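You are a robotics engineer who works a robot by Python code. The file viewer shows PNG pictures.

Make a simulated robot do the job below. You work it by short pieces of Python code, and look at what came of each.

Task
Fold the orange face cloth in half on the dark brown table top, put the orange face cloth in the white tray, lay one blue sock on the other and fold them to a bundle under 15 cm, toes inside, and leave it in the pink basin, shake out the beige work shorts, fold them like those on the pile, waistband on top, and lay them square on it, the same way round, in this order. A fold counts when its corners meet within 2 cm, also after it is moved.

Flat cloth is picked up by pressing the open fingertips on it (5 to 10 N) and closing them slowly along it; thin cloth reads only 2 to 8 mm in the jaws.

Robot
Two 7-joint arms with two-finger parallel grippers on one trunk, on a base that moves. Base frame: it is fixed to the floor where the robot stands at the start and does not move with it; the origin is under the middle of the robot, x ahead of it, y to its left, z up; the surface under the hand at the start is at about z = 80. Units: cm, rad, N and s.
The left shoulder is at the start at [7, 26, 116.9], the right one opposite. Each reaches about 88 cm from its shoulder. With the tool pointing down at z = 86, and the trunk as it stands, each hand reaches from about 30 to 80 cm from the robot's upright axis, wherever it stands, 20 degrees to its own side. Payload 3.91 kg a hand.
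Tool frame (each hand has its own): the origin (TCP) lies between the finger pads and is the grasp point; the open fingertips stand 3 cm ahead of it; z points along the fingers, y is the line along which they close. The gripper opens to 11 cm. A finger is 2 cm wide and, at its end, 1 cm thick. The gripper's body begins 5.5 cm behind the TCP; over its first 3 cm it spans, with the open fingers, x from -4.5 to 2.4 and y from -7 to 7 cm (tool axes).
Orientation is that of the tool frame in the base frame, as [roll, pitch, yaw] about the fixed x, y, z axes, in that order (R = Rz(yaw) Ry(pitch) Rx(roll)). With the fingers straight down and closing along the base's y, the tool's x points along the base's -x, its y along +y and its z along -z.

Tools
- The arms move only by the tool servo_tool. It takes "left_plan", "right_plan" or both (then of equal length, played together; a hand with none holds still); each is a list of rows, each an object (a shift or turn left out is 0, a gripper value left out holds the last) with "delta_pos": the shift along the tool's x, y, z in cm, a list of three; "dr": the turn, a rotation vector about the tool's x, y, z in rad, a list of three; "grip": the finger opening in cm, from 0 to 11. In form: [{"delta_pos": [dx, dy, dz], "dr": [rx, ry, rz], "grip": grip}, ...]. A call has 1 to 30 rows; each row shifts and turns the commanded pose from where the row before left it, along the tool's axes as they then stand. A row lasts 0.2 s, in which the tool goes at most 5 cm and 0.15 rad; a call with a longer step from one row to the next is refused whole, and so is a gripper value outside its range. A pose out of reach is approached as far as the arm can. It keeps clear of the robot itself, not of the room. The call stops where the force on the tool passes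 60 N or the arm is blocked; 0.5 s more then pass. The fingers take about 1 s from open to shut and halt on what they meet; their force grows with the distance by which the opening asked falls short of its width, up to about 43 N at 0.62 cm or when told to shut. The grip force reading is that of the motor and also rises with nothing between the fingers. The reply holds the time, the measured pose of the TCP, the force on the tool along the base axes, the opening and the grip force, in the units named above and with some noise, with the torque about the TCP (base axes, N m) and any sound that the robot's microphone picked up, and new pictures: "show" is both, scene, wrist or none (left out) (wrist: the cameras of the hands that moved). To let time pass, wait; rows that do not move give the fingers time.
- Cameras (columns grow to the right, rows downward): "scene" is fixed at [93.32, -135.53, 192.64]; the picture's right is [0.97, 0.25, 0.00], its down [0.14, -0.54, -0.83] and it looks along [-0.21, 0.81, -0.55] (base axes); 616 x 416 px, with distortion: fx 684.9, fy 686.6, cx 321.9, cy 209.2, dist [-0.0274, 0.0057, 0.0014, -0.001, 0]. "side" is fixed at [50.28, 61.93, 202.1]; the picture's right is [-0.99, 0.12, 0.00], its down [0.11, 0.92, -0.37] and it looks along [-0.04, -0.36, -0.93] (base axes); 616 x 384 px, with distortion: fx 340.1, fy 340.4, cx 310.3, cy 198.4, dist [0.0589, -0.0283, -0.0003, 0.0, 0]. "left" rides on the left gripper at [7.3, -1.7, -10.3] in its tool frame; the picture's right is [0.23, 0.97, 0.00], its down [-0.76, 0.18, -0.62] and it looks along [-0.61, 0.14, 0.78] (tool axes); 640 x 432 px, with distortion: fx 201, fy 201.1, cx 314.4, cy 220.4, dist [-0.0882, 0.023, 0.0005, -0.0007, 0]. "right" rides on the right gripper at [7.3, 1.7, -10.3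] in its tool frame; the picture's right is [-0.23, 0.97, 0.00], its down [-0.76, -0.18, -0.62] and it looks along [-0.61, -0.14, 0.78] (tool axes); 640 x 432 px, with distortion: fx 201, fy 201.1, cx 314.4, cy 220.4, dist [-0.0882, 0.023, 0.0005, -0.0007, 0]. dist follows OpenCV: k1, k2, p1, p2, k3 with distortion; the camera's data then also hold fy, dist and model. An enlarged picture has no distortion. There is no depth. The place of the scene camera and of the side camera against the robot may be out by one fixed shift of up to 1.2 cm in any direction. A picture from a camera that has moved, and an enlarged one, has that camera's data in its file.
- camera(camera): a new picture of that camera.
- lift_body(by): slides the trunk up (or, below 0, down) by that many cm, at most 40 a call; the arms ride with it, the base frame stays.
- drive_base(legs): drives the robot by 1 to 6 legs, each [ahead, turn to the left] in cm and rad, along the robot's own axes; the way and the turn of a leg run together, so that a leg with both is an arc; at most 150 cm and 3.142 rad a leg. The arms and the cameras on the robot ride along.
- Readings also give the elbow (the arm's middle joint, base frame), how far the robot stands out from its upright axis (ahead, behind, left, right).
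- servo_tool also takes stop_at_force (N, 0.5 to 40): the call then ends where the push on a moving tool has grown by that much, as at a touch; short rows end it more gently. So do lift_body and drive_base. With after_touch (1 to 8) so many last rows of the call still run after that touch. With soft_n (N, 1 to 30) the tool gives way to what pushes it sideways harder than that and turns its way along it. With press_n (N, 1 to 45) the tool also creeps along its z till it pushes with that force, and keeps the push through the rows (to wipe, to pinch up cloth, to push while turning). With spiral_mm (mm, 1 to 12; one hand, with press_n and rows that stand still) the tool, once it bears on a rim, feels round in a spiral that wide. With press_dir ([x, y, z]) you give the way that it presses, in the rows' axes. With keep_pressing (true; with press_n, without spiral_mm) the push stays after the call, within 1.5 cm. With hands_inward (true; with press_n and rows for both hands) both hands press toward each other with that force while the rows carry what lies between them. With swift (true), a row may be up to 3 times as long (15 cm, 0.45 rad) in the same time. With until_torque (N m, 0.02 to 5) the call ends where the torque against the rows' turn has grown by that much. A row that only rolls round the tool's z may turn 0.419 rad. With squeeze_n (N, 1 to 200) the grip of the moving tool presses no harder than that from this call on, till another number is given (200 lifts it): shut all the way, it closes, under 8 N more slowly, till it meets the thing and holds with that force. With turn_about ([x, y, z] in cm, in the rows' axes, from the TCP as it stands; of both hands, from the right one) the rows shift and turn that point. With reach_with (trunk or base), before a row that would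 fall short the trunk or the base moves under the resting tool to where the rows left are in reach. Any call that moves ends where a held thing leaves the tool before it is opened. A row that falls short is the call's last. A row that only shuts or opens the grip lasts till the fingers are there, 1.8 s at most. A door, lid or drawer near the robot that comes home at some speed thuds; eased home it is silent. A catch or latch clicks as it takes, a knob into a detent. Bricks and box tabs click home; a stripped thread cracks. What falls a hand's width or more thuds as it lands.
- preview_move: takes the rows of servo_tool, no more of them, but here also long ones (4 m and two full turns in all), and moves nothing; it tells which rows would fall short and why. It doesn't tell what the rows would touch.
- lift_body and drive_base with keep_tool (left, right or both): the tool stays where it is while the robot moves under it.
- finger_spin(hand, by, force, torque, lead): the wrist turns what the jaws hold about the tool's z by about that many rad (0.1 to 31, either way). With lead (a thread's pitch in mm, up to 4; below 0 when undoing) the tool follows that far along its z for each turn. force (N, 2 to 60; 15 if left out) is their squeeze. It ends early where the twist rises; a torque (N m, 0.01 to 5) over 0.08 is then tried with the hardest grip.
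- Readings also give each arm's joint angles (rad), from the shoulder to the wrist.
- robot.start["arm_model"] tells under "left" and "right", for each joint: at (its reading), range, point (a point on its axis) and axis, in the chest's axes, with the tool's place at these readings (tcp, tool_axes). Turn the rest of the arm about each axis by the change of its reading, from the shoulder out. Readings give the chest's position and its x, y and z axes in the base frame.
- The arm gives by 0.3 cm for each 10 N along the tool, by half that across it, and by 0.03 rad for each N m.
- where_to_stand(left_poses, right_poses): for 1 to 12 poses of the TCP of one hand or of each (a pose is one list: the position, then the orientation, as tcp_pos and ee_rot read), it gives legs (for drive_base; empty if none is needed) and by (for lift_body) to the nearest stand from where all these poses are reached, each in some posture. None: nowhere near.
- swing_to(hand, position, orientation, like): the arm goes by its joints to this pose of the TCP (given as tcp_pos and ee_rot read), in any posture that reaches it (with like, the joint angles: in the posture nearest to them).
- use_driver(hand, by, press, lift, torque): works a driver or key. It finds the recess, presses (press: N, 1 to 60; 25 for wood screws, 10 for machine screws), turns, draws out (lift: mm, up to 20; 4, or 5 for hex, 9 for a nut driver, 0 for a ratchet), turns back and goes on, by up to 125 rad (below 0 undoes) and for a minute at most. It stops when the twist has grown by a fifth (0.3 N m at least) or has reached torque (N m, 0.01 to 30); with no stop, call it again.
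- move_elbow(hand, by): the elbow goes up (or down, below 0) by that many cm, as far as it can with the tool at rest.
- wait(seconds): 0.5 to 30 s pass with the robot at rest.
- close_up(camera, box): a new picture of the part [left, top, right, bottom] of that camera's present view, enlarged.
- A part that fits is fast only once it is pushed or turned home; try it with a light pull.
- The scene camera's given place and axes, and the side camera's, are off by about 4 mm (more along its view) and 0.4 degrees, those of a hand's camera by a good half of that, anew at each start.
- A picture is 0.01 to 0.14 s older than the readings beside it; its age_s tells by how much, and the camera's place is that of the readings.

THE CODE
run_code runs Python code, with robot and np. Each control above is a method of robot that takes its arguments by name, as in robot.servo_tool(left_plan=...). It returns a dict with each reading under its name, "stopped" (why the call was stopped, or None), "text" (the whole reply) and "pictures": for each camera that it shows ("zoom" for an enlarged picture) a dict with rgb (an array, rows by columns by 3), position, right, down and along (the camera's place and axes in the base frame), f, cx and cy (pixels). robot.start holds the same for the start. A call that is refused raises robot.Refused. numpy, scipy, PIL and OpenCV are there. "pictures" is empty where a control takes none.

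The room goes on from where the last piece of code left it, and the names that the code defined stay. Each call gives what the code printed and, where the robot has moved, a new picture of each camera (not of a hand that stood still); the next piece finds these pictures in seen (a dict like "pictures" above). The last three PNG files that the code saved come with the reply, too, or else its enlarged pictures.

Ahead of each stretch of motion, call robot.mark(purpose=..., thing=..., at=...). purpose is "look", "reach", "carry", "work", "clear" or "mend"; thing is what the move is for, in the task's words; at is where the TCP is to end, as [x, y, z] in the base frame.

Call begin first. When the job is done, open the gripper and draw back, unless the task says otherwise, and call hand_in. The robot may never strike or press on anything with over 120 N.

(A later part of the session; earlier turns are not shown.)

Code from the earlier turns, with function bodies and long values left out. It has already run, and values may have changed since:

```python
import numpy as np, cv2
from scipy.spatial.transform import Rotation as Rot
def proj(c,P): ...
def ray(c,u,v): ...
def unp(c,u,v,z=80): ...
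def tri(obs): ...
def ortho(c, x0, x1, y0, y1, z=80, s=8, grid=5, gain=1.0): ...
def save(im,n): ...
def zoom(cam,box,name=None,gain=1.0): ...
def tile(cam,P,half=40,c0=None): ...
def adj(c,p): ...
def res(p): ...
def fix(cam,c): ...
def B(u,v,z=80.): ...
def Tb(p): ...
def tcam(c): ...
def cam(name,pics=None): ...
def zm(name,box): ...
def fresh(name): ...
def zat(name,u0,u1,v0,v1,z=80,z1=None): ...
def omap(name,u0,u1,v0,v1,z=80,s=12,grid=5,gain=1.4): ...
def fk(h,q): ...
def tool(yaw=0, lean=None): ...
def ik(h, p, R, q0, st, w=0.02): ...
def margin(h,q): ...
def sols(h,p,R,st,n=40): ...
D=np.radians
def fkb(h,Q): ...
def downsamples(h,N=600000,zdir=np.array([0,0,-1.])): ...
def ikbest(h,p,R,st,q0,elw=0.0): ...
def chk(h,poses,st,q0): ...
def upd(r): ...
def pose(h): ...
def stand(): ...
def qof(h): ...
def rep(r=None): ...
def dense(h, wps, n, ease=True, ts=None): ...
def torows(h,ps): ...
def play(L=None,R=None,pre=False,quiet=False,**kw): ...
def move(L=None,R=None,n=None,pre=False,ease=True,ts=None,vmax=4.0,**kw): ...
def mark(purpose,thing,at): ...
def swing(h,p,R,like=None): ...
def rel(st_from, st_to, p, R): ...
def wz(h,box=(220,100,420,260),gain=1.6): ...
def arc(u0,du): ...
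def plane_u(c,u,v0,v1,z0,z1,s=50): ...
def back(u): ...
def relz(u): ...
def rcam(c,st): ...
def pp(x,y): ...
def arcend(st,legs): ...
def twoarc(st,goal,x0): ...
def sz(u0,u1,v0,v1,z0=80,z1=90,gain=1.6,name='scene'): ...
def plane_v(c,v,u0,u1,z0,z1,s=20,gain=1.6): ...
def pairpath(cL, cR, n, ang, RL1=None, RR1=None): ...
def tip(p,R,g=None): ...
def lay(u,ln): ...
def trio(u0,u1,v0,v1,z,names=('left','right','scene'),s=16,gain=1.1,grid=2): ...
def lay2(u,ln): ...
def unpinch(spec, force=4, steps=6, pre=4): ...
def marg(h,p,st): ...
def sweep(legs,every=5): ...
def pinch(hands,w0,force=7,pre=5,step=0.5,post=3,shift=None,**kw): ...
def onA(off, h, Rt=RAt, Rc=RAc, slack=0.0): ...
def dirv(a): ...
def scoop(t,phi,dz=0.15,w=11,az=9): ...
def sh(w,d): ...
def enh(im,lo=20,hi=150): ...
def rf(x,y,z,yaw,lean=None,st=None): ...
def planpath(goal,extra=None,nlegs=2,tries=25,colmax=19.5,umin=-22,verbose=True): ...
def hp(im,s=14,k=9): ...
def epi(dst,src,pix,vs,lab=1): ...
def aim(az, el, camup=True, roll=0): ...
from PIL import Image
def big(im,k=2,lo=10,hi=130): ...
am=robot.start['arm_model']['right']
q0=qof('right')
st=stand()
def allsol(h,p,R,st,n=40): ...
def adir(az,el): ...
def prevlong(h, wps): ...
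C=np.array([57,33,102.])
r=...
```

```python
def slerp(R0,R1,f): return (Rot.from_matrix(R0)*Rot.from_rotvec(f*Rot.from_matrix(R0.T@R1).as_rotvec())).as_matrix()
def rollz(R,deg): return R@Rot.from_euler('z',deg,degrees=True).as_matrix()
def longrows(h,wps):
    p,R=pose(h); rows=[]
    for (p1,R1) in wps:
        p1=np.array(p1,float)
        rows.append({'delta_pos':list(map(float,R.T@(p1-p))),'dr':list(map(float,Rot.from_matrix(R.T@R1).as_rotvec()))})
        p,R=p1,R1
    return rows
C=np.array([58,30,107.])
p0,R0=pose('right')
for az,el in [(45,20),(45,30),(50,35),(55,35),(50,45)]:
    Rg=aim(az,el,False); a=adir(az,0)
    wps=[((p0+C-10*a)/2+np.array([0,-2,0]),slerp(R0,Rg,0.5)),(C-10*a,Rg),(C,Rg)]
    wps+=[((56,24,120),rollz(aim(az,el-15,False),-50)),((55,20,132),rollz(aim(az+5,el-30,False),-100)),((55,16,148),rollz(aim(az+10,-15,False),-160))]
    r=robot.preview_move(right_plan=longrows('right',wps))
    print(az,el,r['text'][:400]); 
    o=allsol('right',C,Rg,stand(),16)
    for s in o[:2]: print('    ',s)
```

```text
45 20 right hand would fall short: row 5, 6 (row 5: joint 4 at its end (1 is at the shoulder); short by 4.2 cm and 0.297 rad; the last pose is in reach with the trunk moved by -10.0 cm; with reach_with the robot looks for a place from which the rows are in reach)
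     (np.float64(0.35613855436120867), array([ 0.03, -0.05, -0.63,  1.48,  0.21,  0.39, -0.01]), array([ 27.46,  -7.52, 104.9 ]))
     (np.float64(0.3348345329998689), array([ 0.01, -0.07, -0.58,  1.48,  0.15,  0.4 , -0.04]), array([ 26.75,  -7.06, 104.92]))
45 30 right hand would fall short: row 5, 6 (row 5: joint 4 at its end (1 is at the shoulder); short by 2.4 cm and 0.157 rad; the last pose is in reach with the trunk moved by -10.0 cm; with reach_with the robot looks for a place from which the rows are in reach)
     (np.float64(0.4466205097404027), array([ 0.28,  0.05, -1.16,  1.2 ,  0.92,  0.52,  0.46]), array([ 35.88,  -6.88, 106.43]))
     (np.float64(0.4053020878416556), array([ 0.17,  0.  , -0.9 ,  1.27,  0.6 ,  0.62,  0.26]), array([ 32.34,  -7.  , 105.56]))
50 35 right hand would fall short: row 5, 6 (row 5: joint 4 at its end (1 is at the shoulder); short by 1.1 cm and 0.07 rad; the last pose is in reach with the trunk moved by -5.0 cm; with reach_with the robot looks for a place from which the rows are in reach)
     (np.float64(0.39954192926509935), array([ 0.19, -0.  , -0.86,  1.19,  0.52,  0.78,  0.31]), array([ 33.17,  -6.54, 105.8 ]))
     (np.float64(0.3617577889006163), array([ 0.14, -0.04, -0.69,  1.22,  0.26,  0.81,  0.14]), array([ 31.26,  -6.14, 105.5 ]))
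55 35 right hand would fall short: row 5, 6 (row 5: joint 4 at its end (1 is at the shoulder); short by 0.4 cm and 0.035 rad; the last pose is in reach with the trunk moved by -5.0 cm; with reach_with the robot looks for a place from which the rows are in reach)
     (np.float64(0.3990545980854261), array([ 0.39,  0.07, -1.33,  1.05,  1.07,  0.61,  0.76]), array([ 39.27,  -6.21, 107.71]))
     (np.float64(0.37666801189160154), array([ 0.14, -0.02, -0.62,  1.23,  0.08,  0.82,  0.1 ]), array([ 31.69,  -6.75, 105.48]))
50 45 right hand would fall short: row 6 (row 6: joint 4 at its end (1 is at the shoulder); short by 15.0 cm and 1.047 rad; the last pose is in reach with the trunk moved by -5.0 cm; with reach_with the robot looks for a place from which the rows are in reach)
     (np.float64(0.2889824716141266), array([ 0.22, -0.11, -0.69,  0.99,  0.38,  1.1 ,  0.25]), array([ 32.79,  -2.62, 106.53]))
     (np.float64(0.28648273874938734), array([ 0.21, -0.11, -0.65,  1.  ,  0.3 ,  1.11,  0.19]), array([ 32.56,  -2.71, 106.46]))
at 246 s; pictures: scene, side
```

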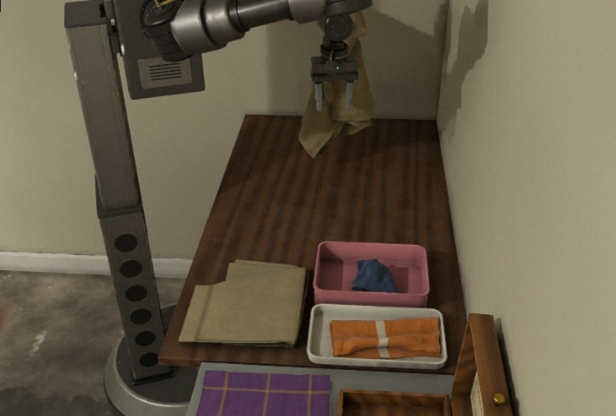

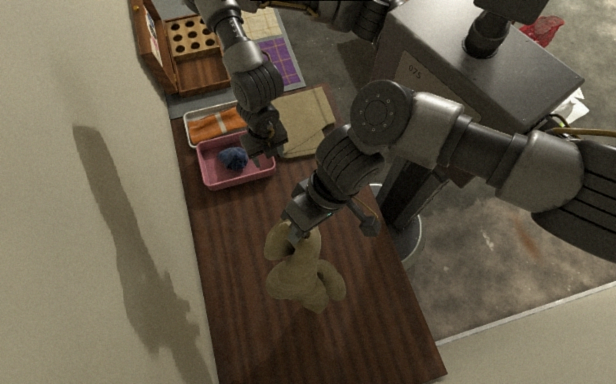

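```python
Rg=aim(50,35,False); a=adir(50,0)
C=np.array([58.7,30,106.5]); PG=C-11*a
p0,R0=pose('right')
Lp=[((58.5,32.5,149.2),tool(D(-51),(0.52,0.2)),None)]
Rp=[((p0+PG)/2+np.array([0,-1.5,0]),slerp(R0,Rg,0.5),6.5),(PG,Rg,7.0)]
r=move(L=Lp,R=Rp,n=26,pre=True); print(r['text'][:300])
if 'every row' in r['text']:
    mark('reach','beige work shorts (waistband corner)',C)
    r=move(L=Lp,R=Rp,n=26)
```

```text
every row is in reach
{'left_plan': (np.float64(0.24), np.float64(0.011), 26), 'right_plan': (np.float64(1.1), np.float64(0.095), 26)}
every row is in reach
left joints allow a turn about the tool's z of: [5.236, -1.047] | right joints allow a turn about the tool's z of: [3.316, -3.665]
L [ 58.4   32.53 149.27] z [ 0.49  0.19 -0.85] yaw -48 open 0.47 gf 14.2 F [ 0.22 -0.45 -2.2 ] q [ 2.53  0.06 -1.92  1.66 -1.21  0.37  1.91] el [ 28.03  44.3  172.9 ]
R [ 51.56  21.54 106.64] z [0.53 0.63 0.57] yaw 50 open 7.1 gf 0.1 F [1.03 0.62 2.  ] q [ 0.23  0.27 -1.41  1.41  1.18  0.58  0.57] el [ 36.14 -15.11 106.3 ]
stand 9.5 9.7 21.0 z 142.5 t 251.9
at 252 s; pictures: scene, right, left, side
```

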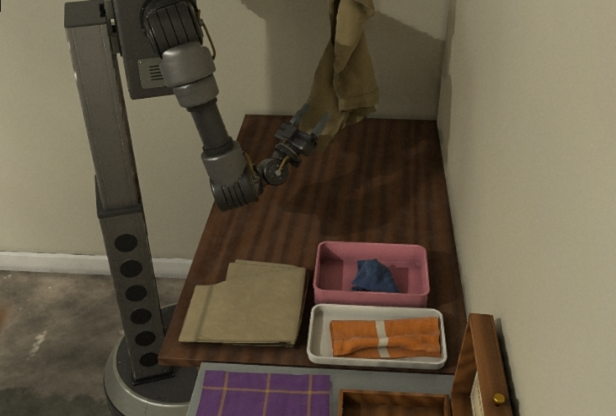

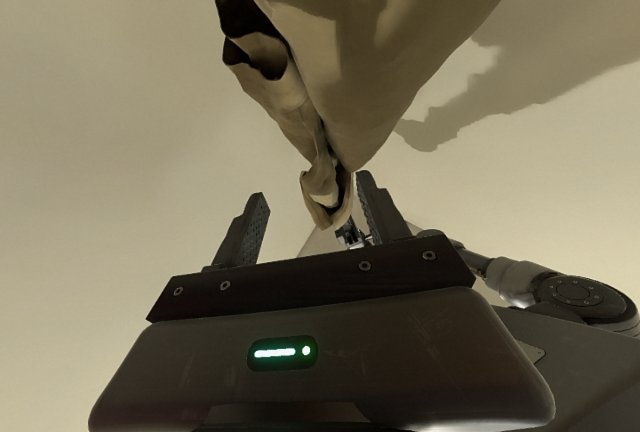

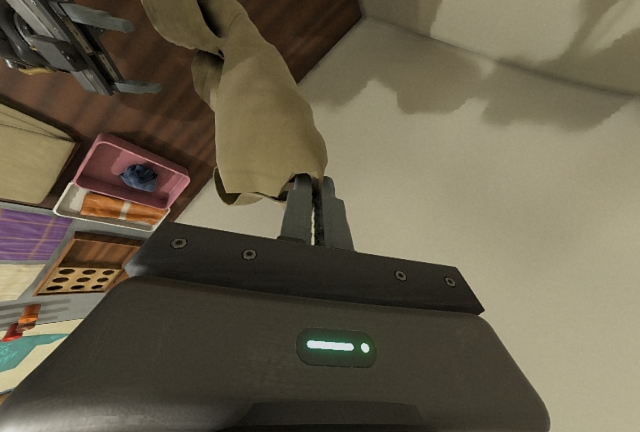

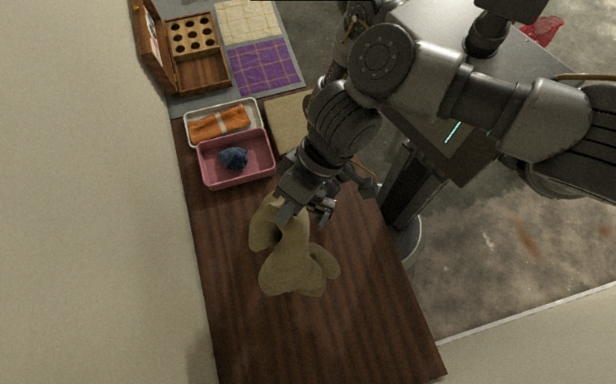

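```python
cs=zm('scene',[290,65,395,150]); big(cs['rgb'],2).save('a.png')
cr=zm('right',[170,0,430,200]); big(cr['rgb'],2,0,130).save('b.png')
cl=zm('left',[90,0,330,160]); big(cl['rgb'],2,0,170).save('c.png')
print(cs['rgb'].shape,cr['rgb'].shape,cl['rgb'].shape)
```

```text
(417, 616, 3) (435, 640, 3) (435, 640, 3)
at 254 s; pictures: a.png, b.png, c.png
```

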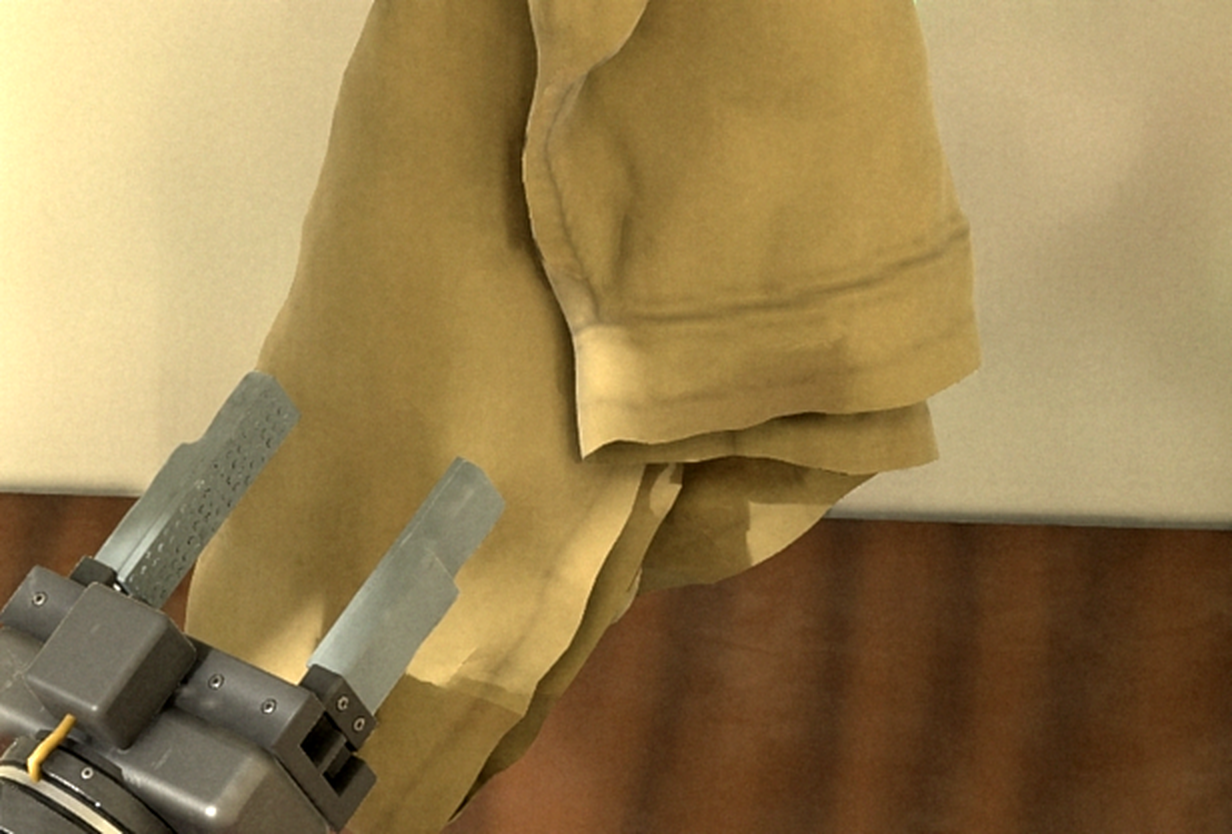

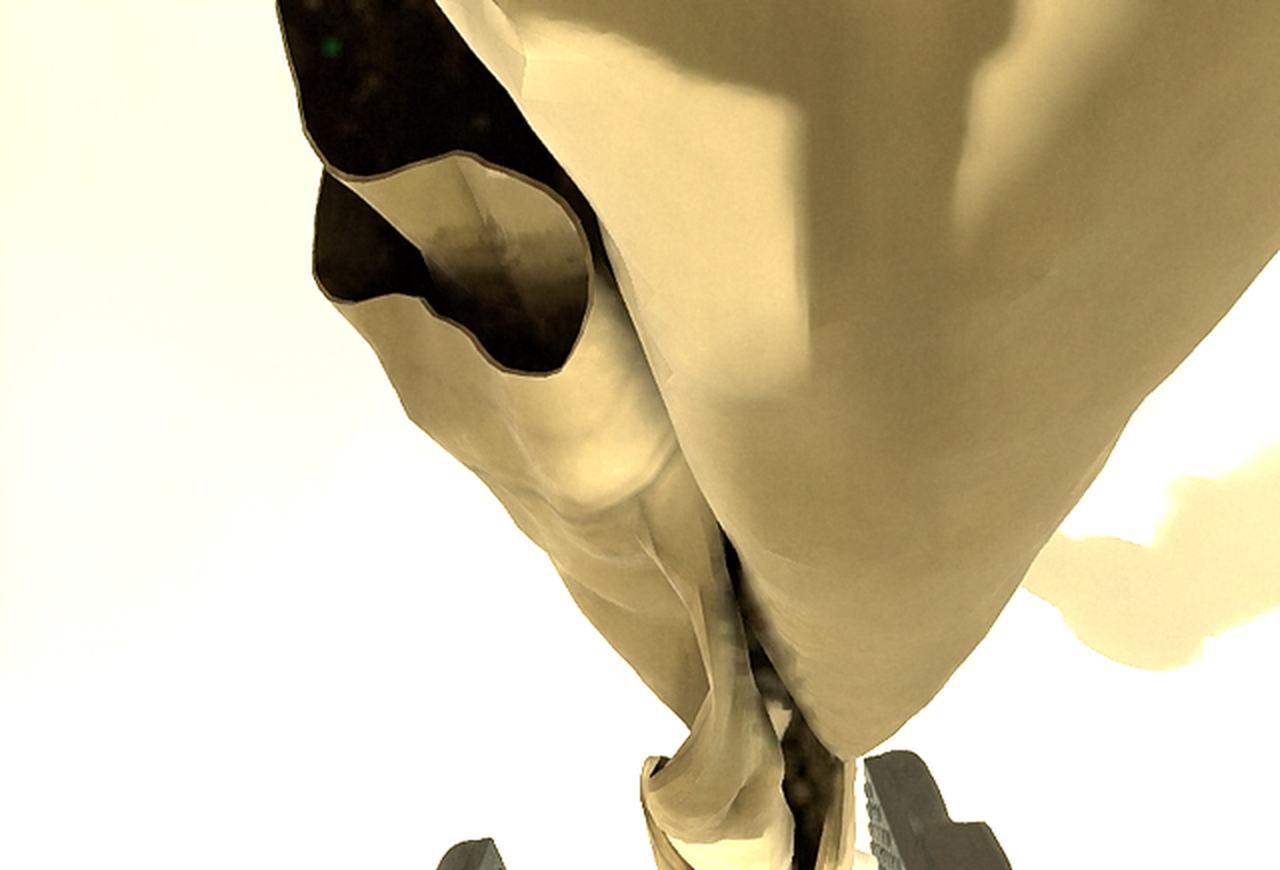

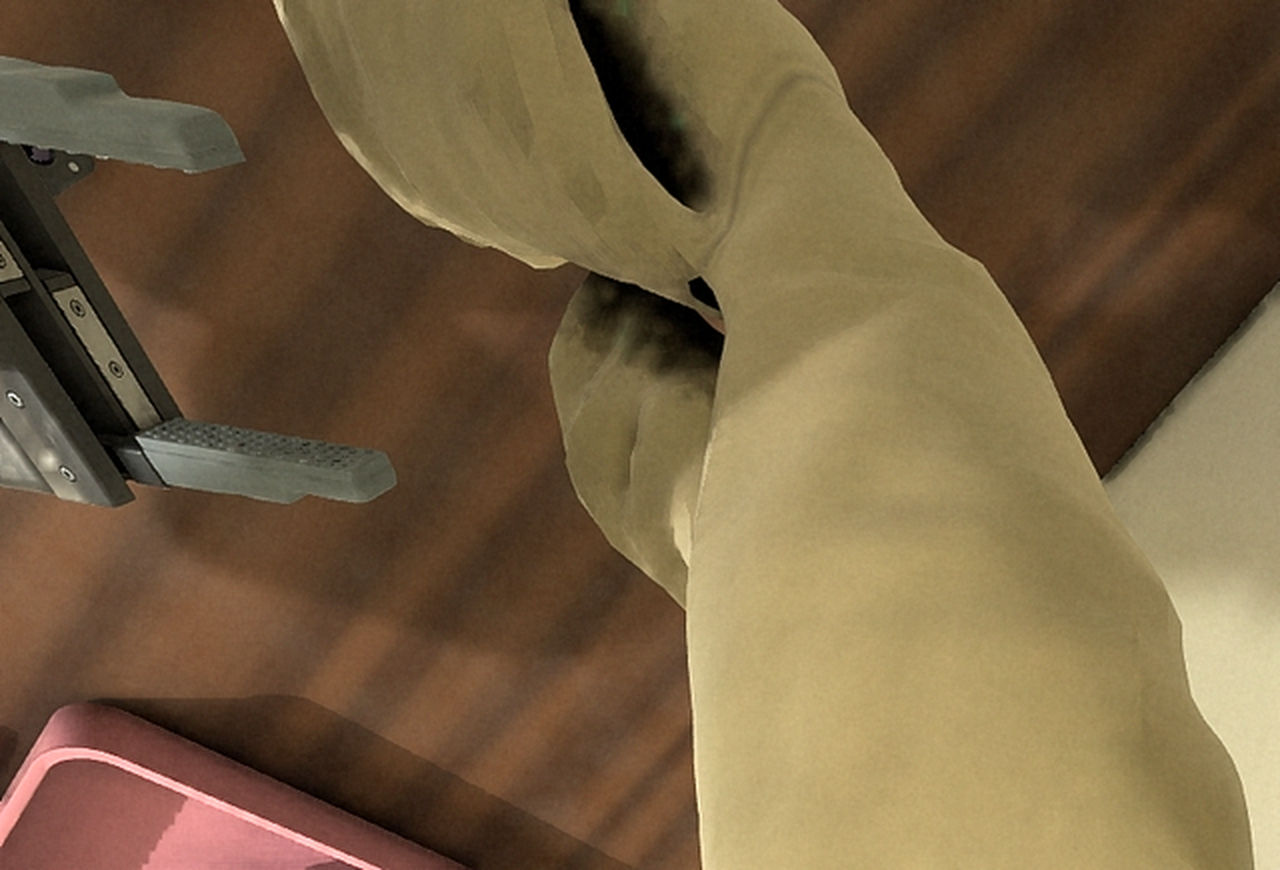

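```python
def epiline(dst,src,pix,ts):
    o=np.array(src['position']); d=ray(src,*pix)
    d=d[1] if isinstance(d,tuple) else d
    return o,d
import cv2
im=np.array(big(cr['rgb'],2,0,130))
for pix,col in [((583/2,458/2),(255,0,0)),((620/2,441/2),(0,160,0)),((700/2,440/2),(0,0,255)),((800/2,413/2),(255,0,255)),((585/2,328/2),(0,200,200)),((980/2,368/2),(255,128,0))]:
    o,d=epiline(cr,cs,pix,None)
    d=np.array(d).ravel()
    for v in np.arange(20,50,1.0):
        P=o+d*(v-o[1])/d[1]
        q=np.array(proj(cr,P)).ravel()*2
        if 0<=q[0]<1280 and 0<=q[1]<870:
            cv2.circle(im,(int(q[0]),int(q[1])),3,col,-1)
            if int(v)%2==0: cv2.putText(im,str(int(v)),(int(q[0])+4,int(q[1])-4),0,0.45,col,1)
Image.fromarray(im).save('a.png')
```

```text
at 254 s; pictures: a.png
```

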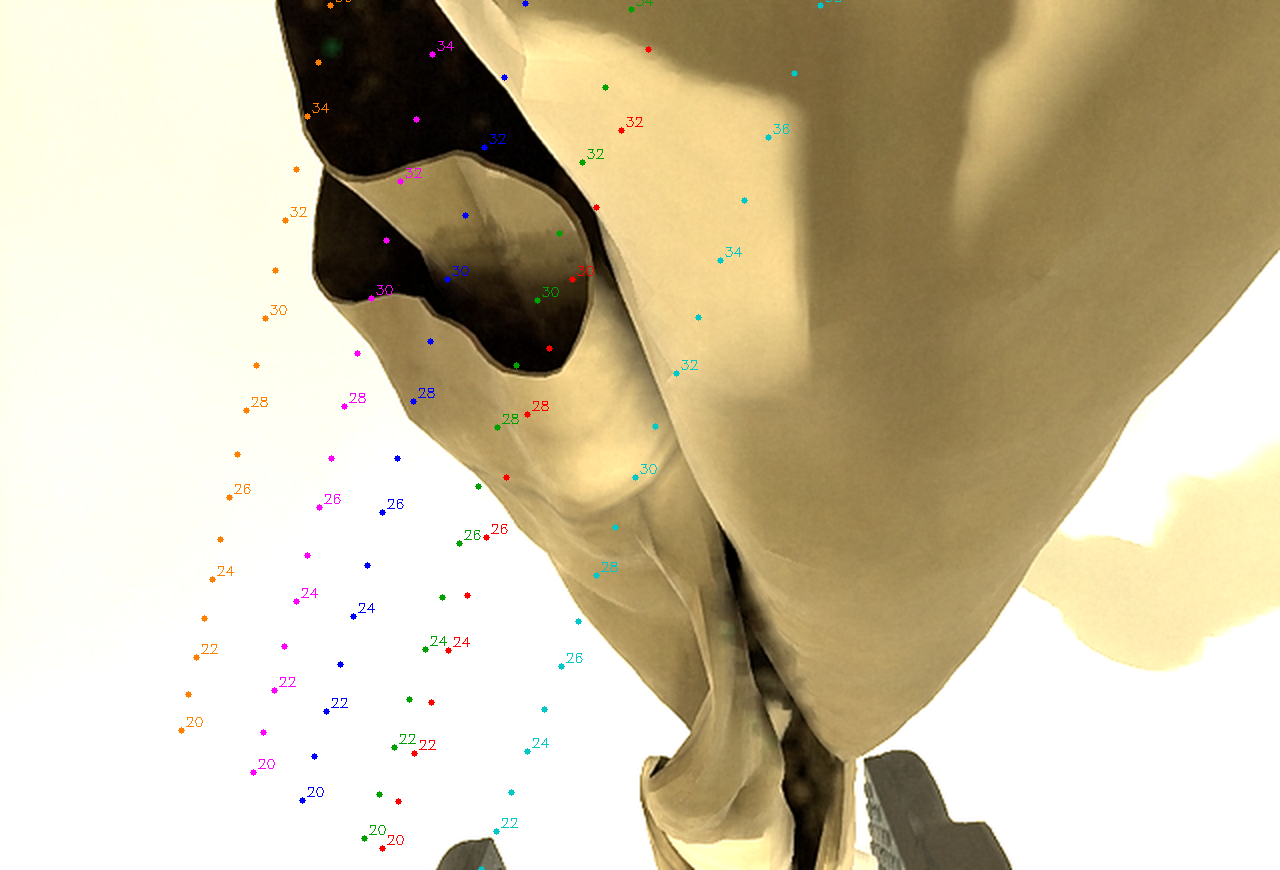

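```python
cr2=zm('right',[215,15,335,135]); 
big(cr2['rgb'],2,10,150).save('a.png')
def hp2(im,s=10,k=8):
    g=cv2.cvtColor(im,cv2.COLOR_RGB2GRAY).astype(float)
    g=cv2.GaussianBlur(g,(0,0),1.0)
    b=cv2.GaussianBlur(g,(0,0),s)
    return np.clip(128+k*100*(g-b)/(b+10),0,255).astype(np.uint8)
Image.fromarray(hp2(cr2['rgb'],6,14)).resize((1280,870),Image.LANCZOS).save('b.png')
cs2=zm('scene',[322,60,392,122]); big(cs2['rgb'],2,20,110).save('c.png')
for a_,b_ in [((620/2,441/2),(515/2,372/2)),((583/2,458/2),(592/2,275/2)),((700/2,440/2),(437/2,314/2)),((800/2,413/2),(370/2,298/2))]:
    print(tri([(cs,*a_),(cr,*b_)]))
```

```text
(array([ 60.12,  28.9 , 105.38]), [np.float64(0.001502331382259113), np.float64(0.0015023313822796818)])
(array([ 58.88,  30.24, 104.23]), [np.float64(0.13861699233205266), np.float64(0.13861699233206345)])
(array([ 62.45,  29.44, 105.21]), [np.float64(0.010340558770732105), np.float64(0.010340558770698836)])
(array([ 65.34,  29.98, 105.91]), [np.float64(0.01690305641791148), np.float64(0.01690305641785827)])
at 254 s; pictures: a.png, b.png, c.png
```

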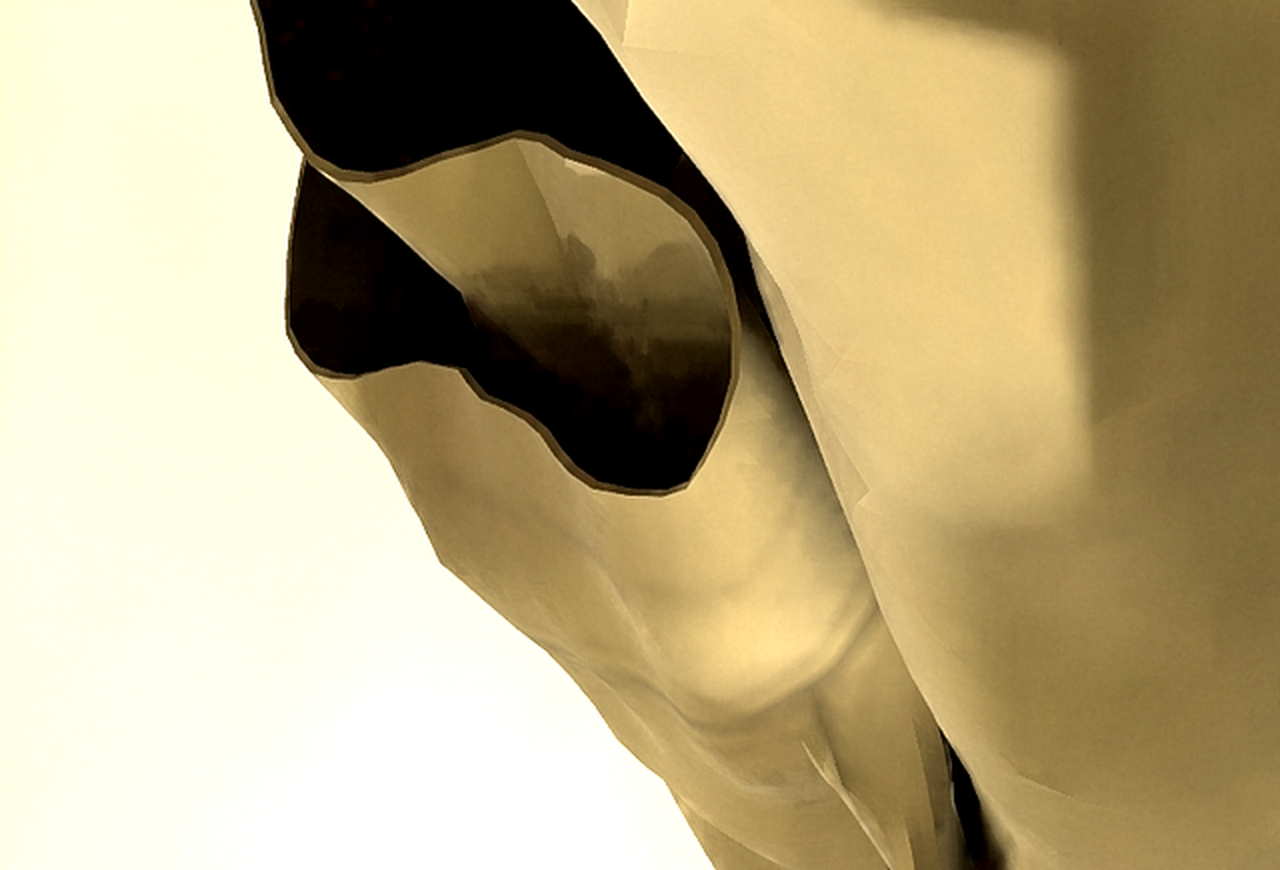

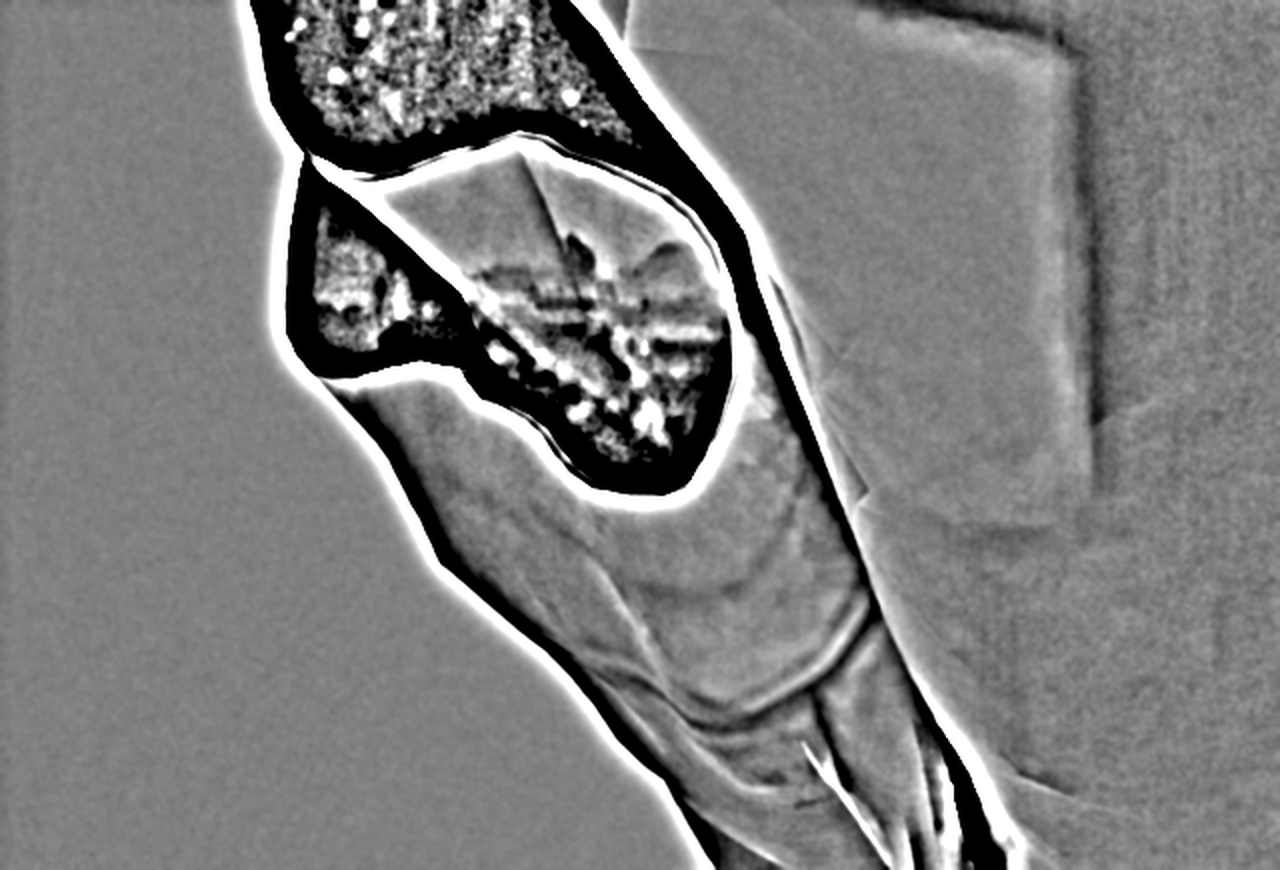

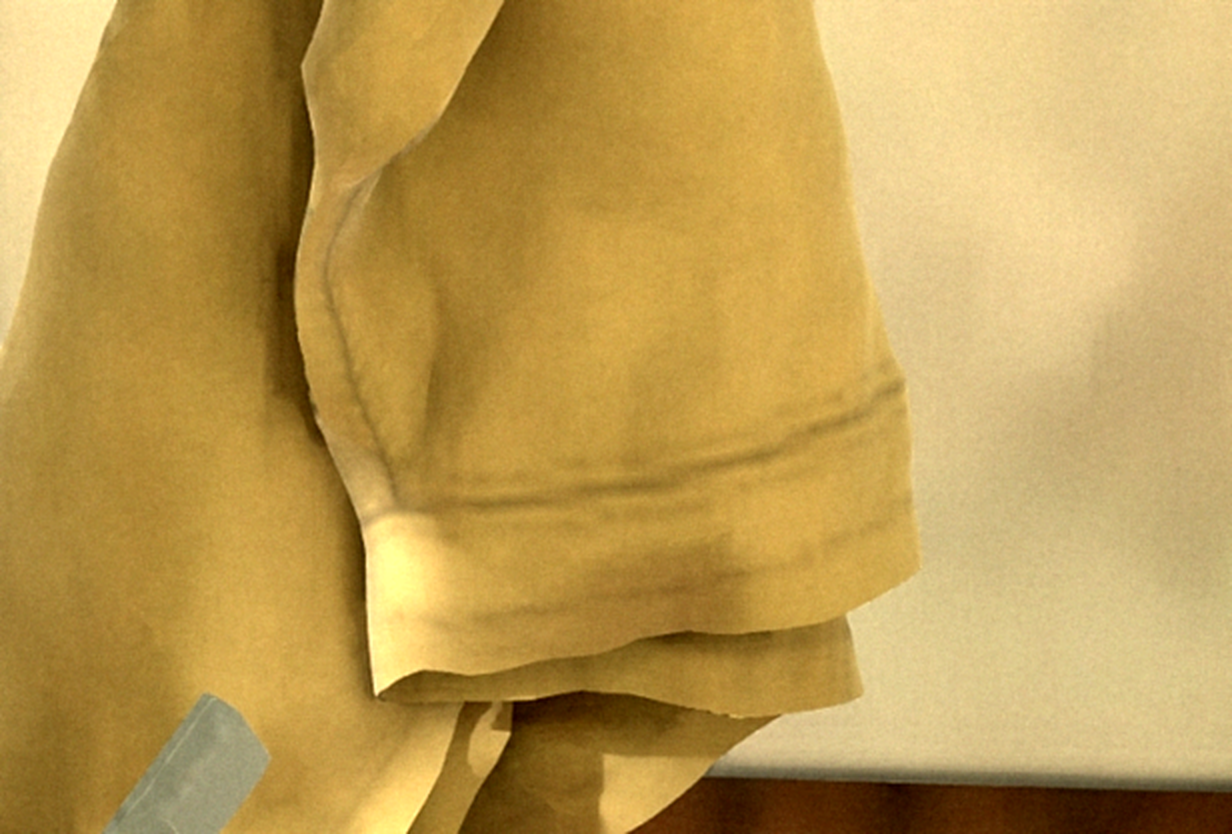

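```python
print(tri([(cs2,400/2,510/2),(cr2,813/2,692/2)]))
print(tri([(cs2,398/2,678/2),(cr2,690/2,487/2)]))
print(tri([(cs2,378/2,695/2),(cr2,738/2,330/2)]))
for px,z in [((520,133),105),((670,195),104.5),((365,178),105.3),((275,100),105.3),((465,370),105.3),((330,375),105.9)]:
    print(px,unp(cr2,px[0]/2,px[1]/2,z))
# overlay finger path
im=np.array(big(cr['rgb'],2,0,130)); im2=np.array(big(cl['rgb'],2,0,170))
G=np.array([59.8,29.7,105.9]); Rg=aim(45,35,False)
for c_,i_ in ((cr,im),(cl,im2)):
  for sgn in(-1,1):
    for w in (3.3,4.3):
        pts=[np.array(proj(c_,G+Rg@np.array([x,sgn*w,z]))).ravel()*2 for x,z in((-1,-5),(-1,3),(1,3),(1,-5))]
        cv2.polylines(i_,[np.int32(pts)],False,(255,0,0),1)
  pts=[np.array(proj(c_,G+Rg@np.array([x,0,z]))).ravel()*2 for x,z in((-1,-5),(-1,3),(1,3),(1,-5))]
  cv2.polylines(i_,[np.int32(pts)],False,(0,160,255),1)
Image.fromarray(im).save('a.png'); Image.fromarray(im2).save('b.png')
```

```text
(array([ 59.24,  29.88, 108.8 ]), [np.float64(0.2566397993976154), np.float64(0.25663979939761933)])
(array([ 59.33,  29.16, 105.23]), [np.float64(0.220000983070504), np.float64(0.2200009830704946)])
(array([ 58.91,  30.26, 104.23]), [np.float64(0.15716580035956476), np.float64(0.15716580035956215)])
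(520, 133) [ 64.6   33.13 105.  ]
(670, 195) [ 61.08  32.07 104.5 ]
(365, 178) [ 66.97  32.21 105.3 ]
(275, 100) [ 69.58  33.14 105.3 ]
(465, 370) [ 63.16  29.77 105.3 ]
(330, 375) [ 66.04  29.66 105.9 ]
at 254 s; pictures: a.png, b.png
```

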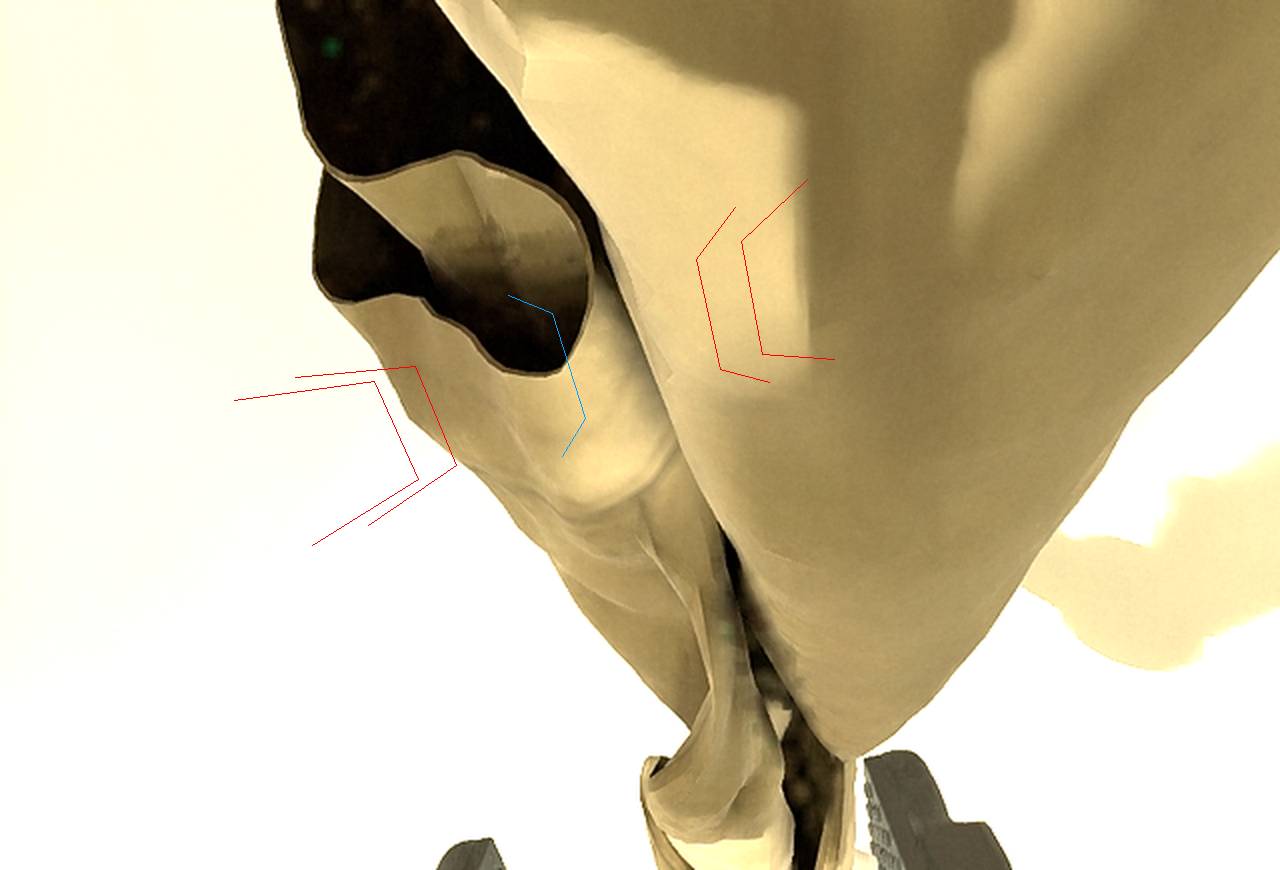

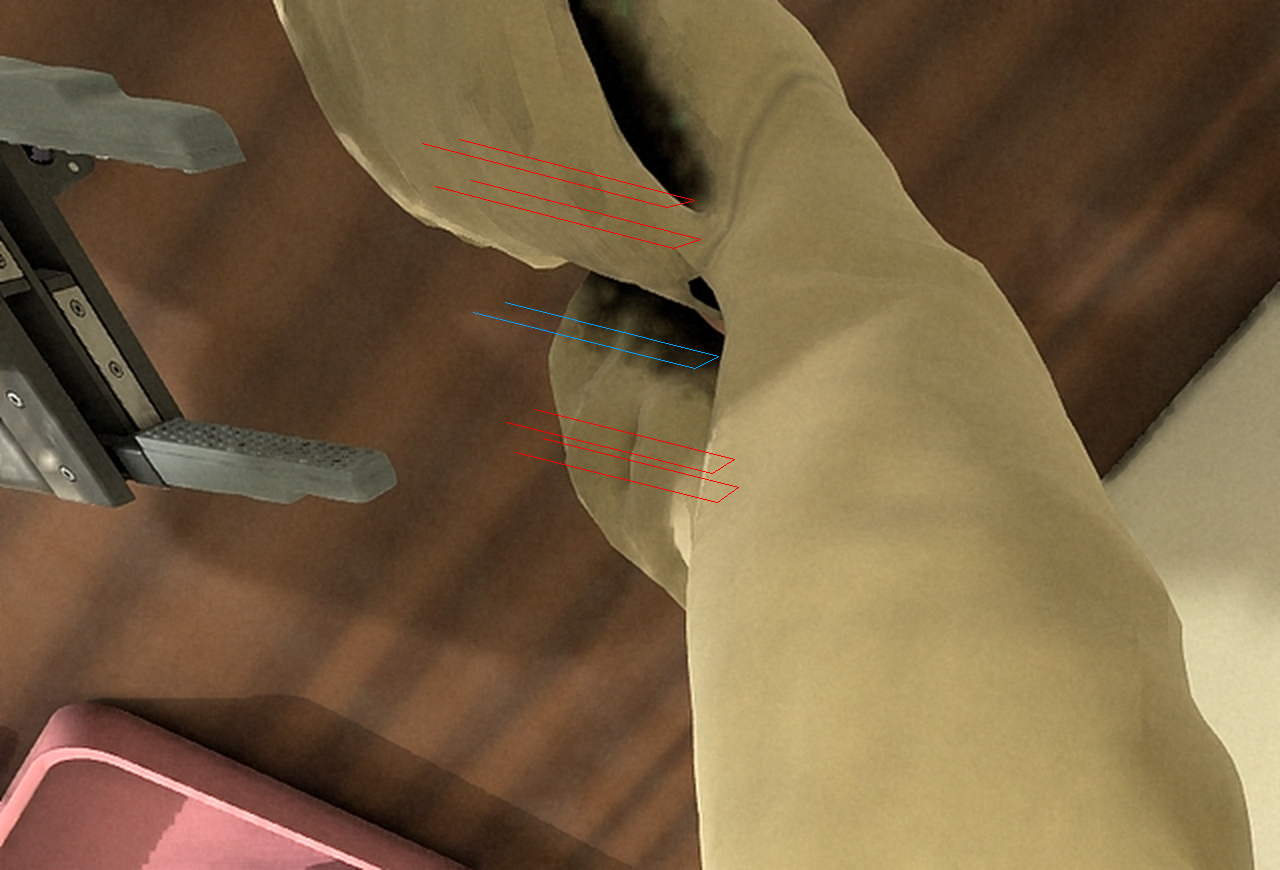

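```python
for px in [(280,10),(340,140),(420,220),(540,268),(590,272),(690,300)]:
    print(px,[tuple(np.round(unp(cl,px[0]/2,px[1]/2,z)[:2],1)) for z in (95,100,105,110,115)])
print(cl['position'],cr['position'])
for px in [(440,0),(520,100),(600,220),(670,400),(720,520),(850,755),(1000,610),(1140,410),(1280,250)]:
    print(px,[tuple(np.round(unp(cr,px[0]/2,px[1]/2,z)[:2],1)) for z in (97,101,105,110,115)])
c3=zm('side',[235,185,355,305]); big(c3['rgb'],2,20,150).save('a.png')
```

```text
(280, 10) [(np.float64(50.1), np.float64(28.3)), (np.float64(50.0), np.float64(28.9)), (np.float64(49.8), np.float64(29.5)), (np.float64(49.6), np.float64(30.0)), (np.float64(49.4), np.float64(30.6))]
(340, 140) [(np.float64(52.7), np.float64(26.4)), (np.float64(52.3), np.float64(27.1)), (np.float64(51.9), np.float64(27.9)), (np.float64(51.5), np.float64(28.6)), (np.float64(51.1), np.float64(29.3))]
(420, 220) [(np.float64(55.4), np.float64(26.2)), (np.float64(54.7), np.float64(27.0)), (np.float64(54.1), np.float64(27.7)), (np.float64(53.5), np.float64(28.5)), (np.float64(52.9), np.float64(29.2))]
(540, 268) [(np.float64(58.8), np.float64(28.2)), (np.float64(58.0), np.float64(28.8)), (np.float64(57.1), np.float64(29.4)), (np.float64(56.2), np.float64(29.9)), (np.float64(55.3), np.float64(30.5))]
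(590, 272) [(np.float64(60.1), np.float64(29.5)), (np.float64(59.1), np.float64(30.0)), (np.float64(58.2), np.float64(30.5)), (np.float64(57.2), np.float64(31.0)), (np.float64(56.2), np.float64(31.4))]
(690, 300) [(np.float64(63.3), np.float64(31.8)), (np.float64(62.0), np.float64(32.1)), (np.float64(60.8), np.float64(32.4)), (np.float64(59.5), np.float64(32.7)), (np.float64(58.3), np.float64(33.0))]
[ 47.98  35.35 156.  ] [47.47 19.43 94.73]
(440, 0) [(np.float64(52.1), np.float64(23.4)), (np.float64(60.2), np.float64(30.3)), (np.float64(68.3), np.float64(37.2)), (np.float64(78.4), np.float64(45.9)), (np.float64(88.6), np.float64(54.6))]
(520, 100) [(np.float64(51.1), np.float64(22.8)), (np.float64(57.6), np.float64(28.8)), (np.float64(64.1), np.float64(34.8)), (np.float64(72.2), np.float64(42.3)), (np.float64(80.3), np.float64(49.8))]
(600, 220) [(np.float64(50.3), np.float64(22.3)), (np.float64(55.3), np.float64(27.3)), (np.float64(60.3), np.float64(32.3)), (np.float64(66.5), np.float64(38.6)), (np.float64(72.7), np.float64(44.9))]
(670, 400) [(np.float64(49.5), np.float64(21.5)), (np.float64(53.0), np.float64(25.3)), (np.float64(56.5), np.float64(29.0)), (np.float64(60.8), np.float64(33.7)), (np.float64(65.2), np.float64(38.3))]
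(720, 520) [(np.float64(49.0), np.float64(21.1)), (np.float64(51.6), np.float64(24.2)), (np.float64(54.3), np.float64(27.2)), (np.float64(57.6), np.float64(30.9)), (np.float64(60.9), np.float64(34.7))]
(850, 755) [(np.float64(48.1), np.float64(20.5)), (np.float64(49.2), np.float64(22.5)), (np.float64(50.4), np.float64(24.4)), (np.float64(51.8), np.float64(26.8)), (np.float64(53.2), np.float64(29.2))]
(1000, 610) [(np.float64(47.9), np.float64(21.2)), (np.float64(48.8), np.float64(24.3)), (np.float64(49.6), np.float64(27.4)), (np.float64(50.6), np.float64(31.2)), (np.float64(51.7), np.float64(35.1))]
(1140, 410) [(np.float64(47.9), np.float64(22.0)), (np.float64(48.6), np.float64(26.7)), (np.float64(49.4), np.float64(31.3)), (np.float64(50.3), np.float64(37.1)), (np.float64(51.2), np.float64(42.8))]
(1280, 250) [(np.float64(47.8), np.float64(22.8)), (np.float64(48.3), np.float64(28.8)), (np.float64(48.8), np.float64(34.8)), (np.float64(49.4), np.float64(42.2)), (np.float64(50.0), np.float64(49.7))]
at 254 s; pictures: a.png
```

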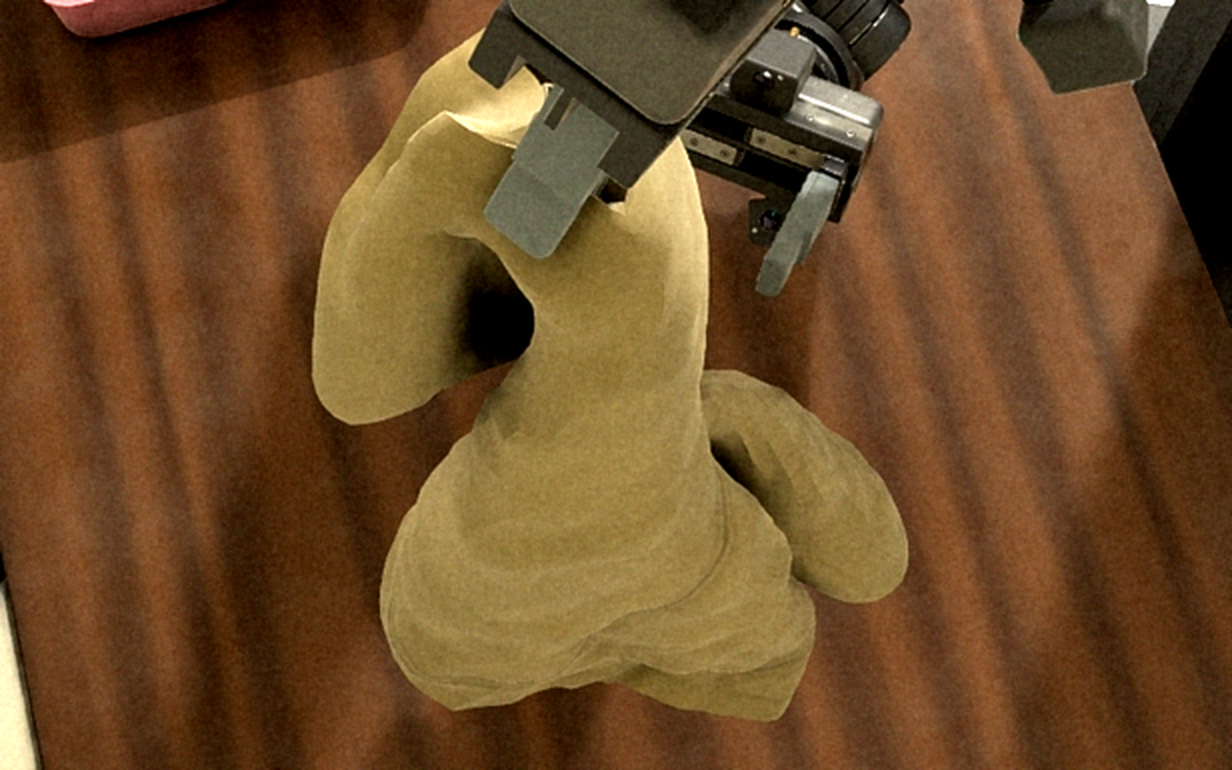

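```python
def tcp_from_left(P,az,el,w):
    R_=aim(az,el,False); left=np.array([-np.sin(D(az)),np.cos(D(az)),0])
    return (np.array(P,float)-w/2*left-3*R_[:,2],R_,w)
W0=tcp_from_left((55.0,26.4,107.6),52,35,5.2); W1=tcp_from_left((58.3,30.8,107.6),50,35,5.2)
print(W0[0],W1[0])
r=move(R=[W0,W1],n=12,pre=True); print(r['text'][:200])
if 'every row' in r['text']:
    r=move(R=[W0,W1],n=12)
cs=zm('scene',[305,65,395,140]); big(cs['rgb'],2,15,120).save('a.png')
cr=zm('right',[170,40,430,260]); big(cr['rgb'],2,0,130).save('b.png')
cl=zm('left',[120,0,280,120]); big(cl['rgb'],2,0,170).save('c.png')
```

```text
[ 55.54  22.86 105.88] [ 58.71  27.25 105.88]
every row is in reach
{'right_plan': (np.float64(1.06), np.float64(0.007), 12)}
every row is in reach
right joints allow a turn about the tool's z of: [3.316, -4.014]
L [ 58.41  32.54 149.26] z [ 0.49  0.19 -0.85] yaw -48 open 0.47 gf 13.4 F [ 0.16 -0.23 -2.2 ] q [ 2.52  0.06 -1.92  1.66 -1.21  0.37  1.92] el [ 28.05  44.4  173.  ]
R [ 58.82  27.22 105.88] z [0.53 0.62 0.58] yaw 50 open 5.1 gf 0.1 F [1.17 0.29 1.7 ] q [ 0.34  0.09 -1.26  1.06  1.1   0.64  0.74] el [ 38.02  -7.22 107.1 ]
stand 9.5 9.7 21.0 z 142.6 t 257.5
at 258 s; pictures: scene, right, side, a.png, b.png, c.png
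```

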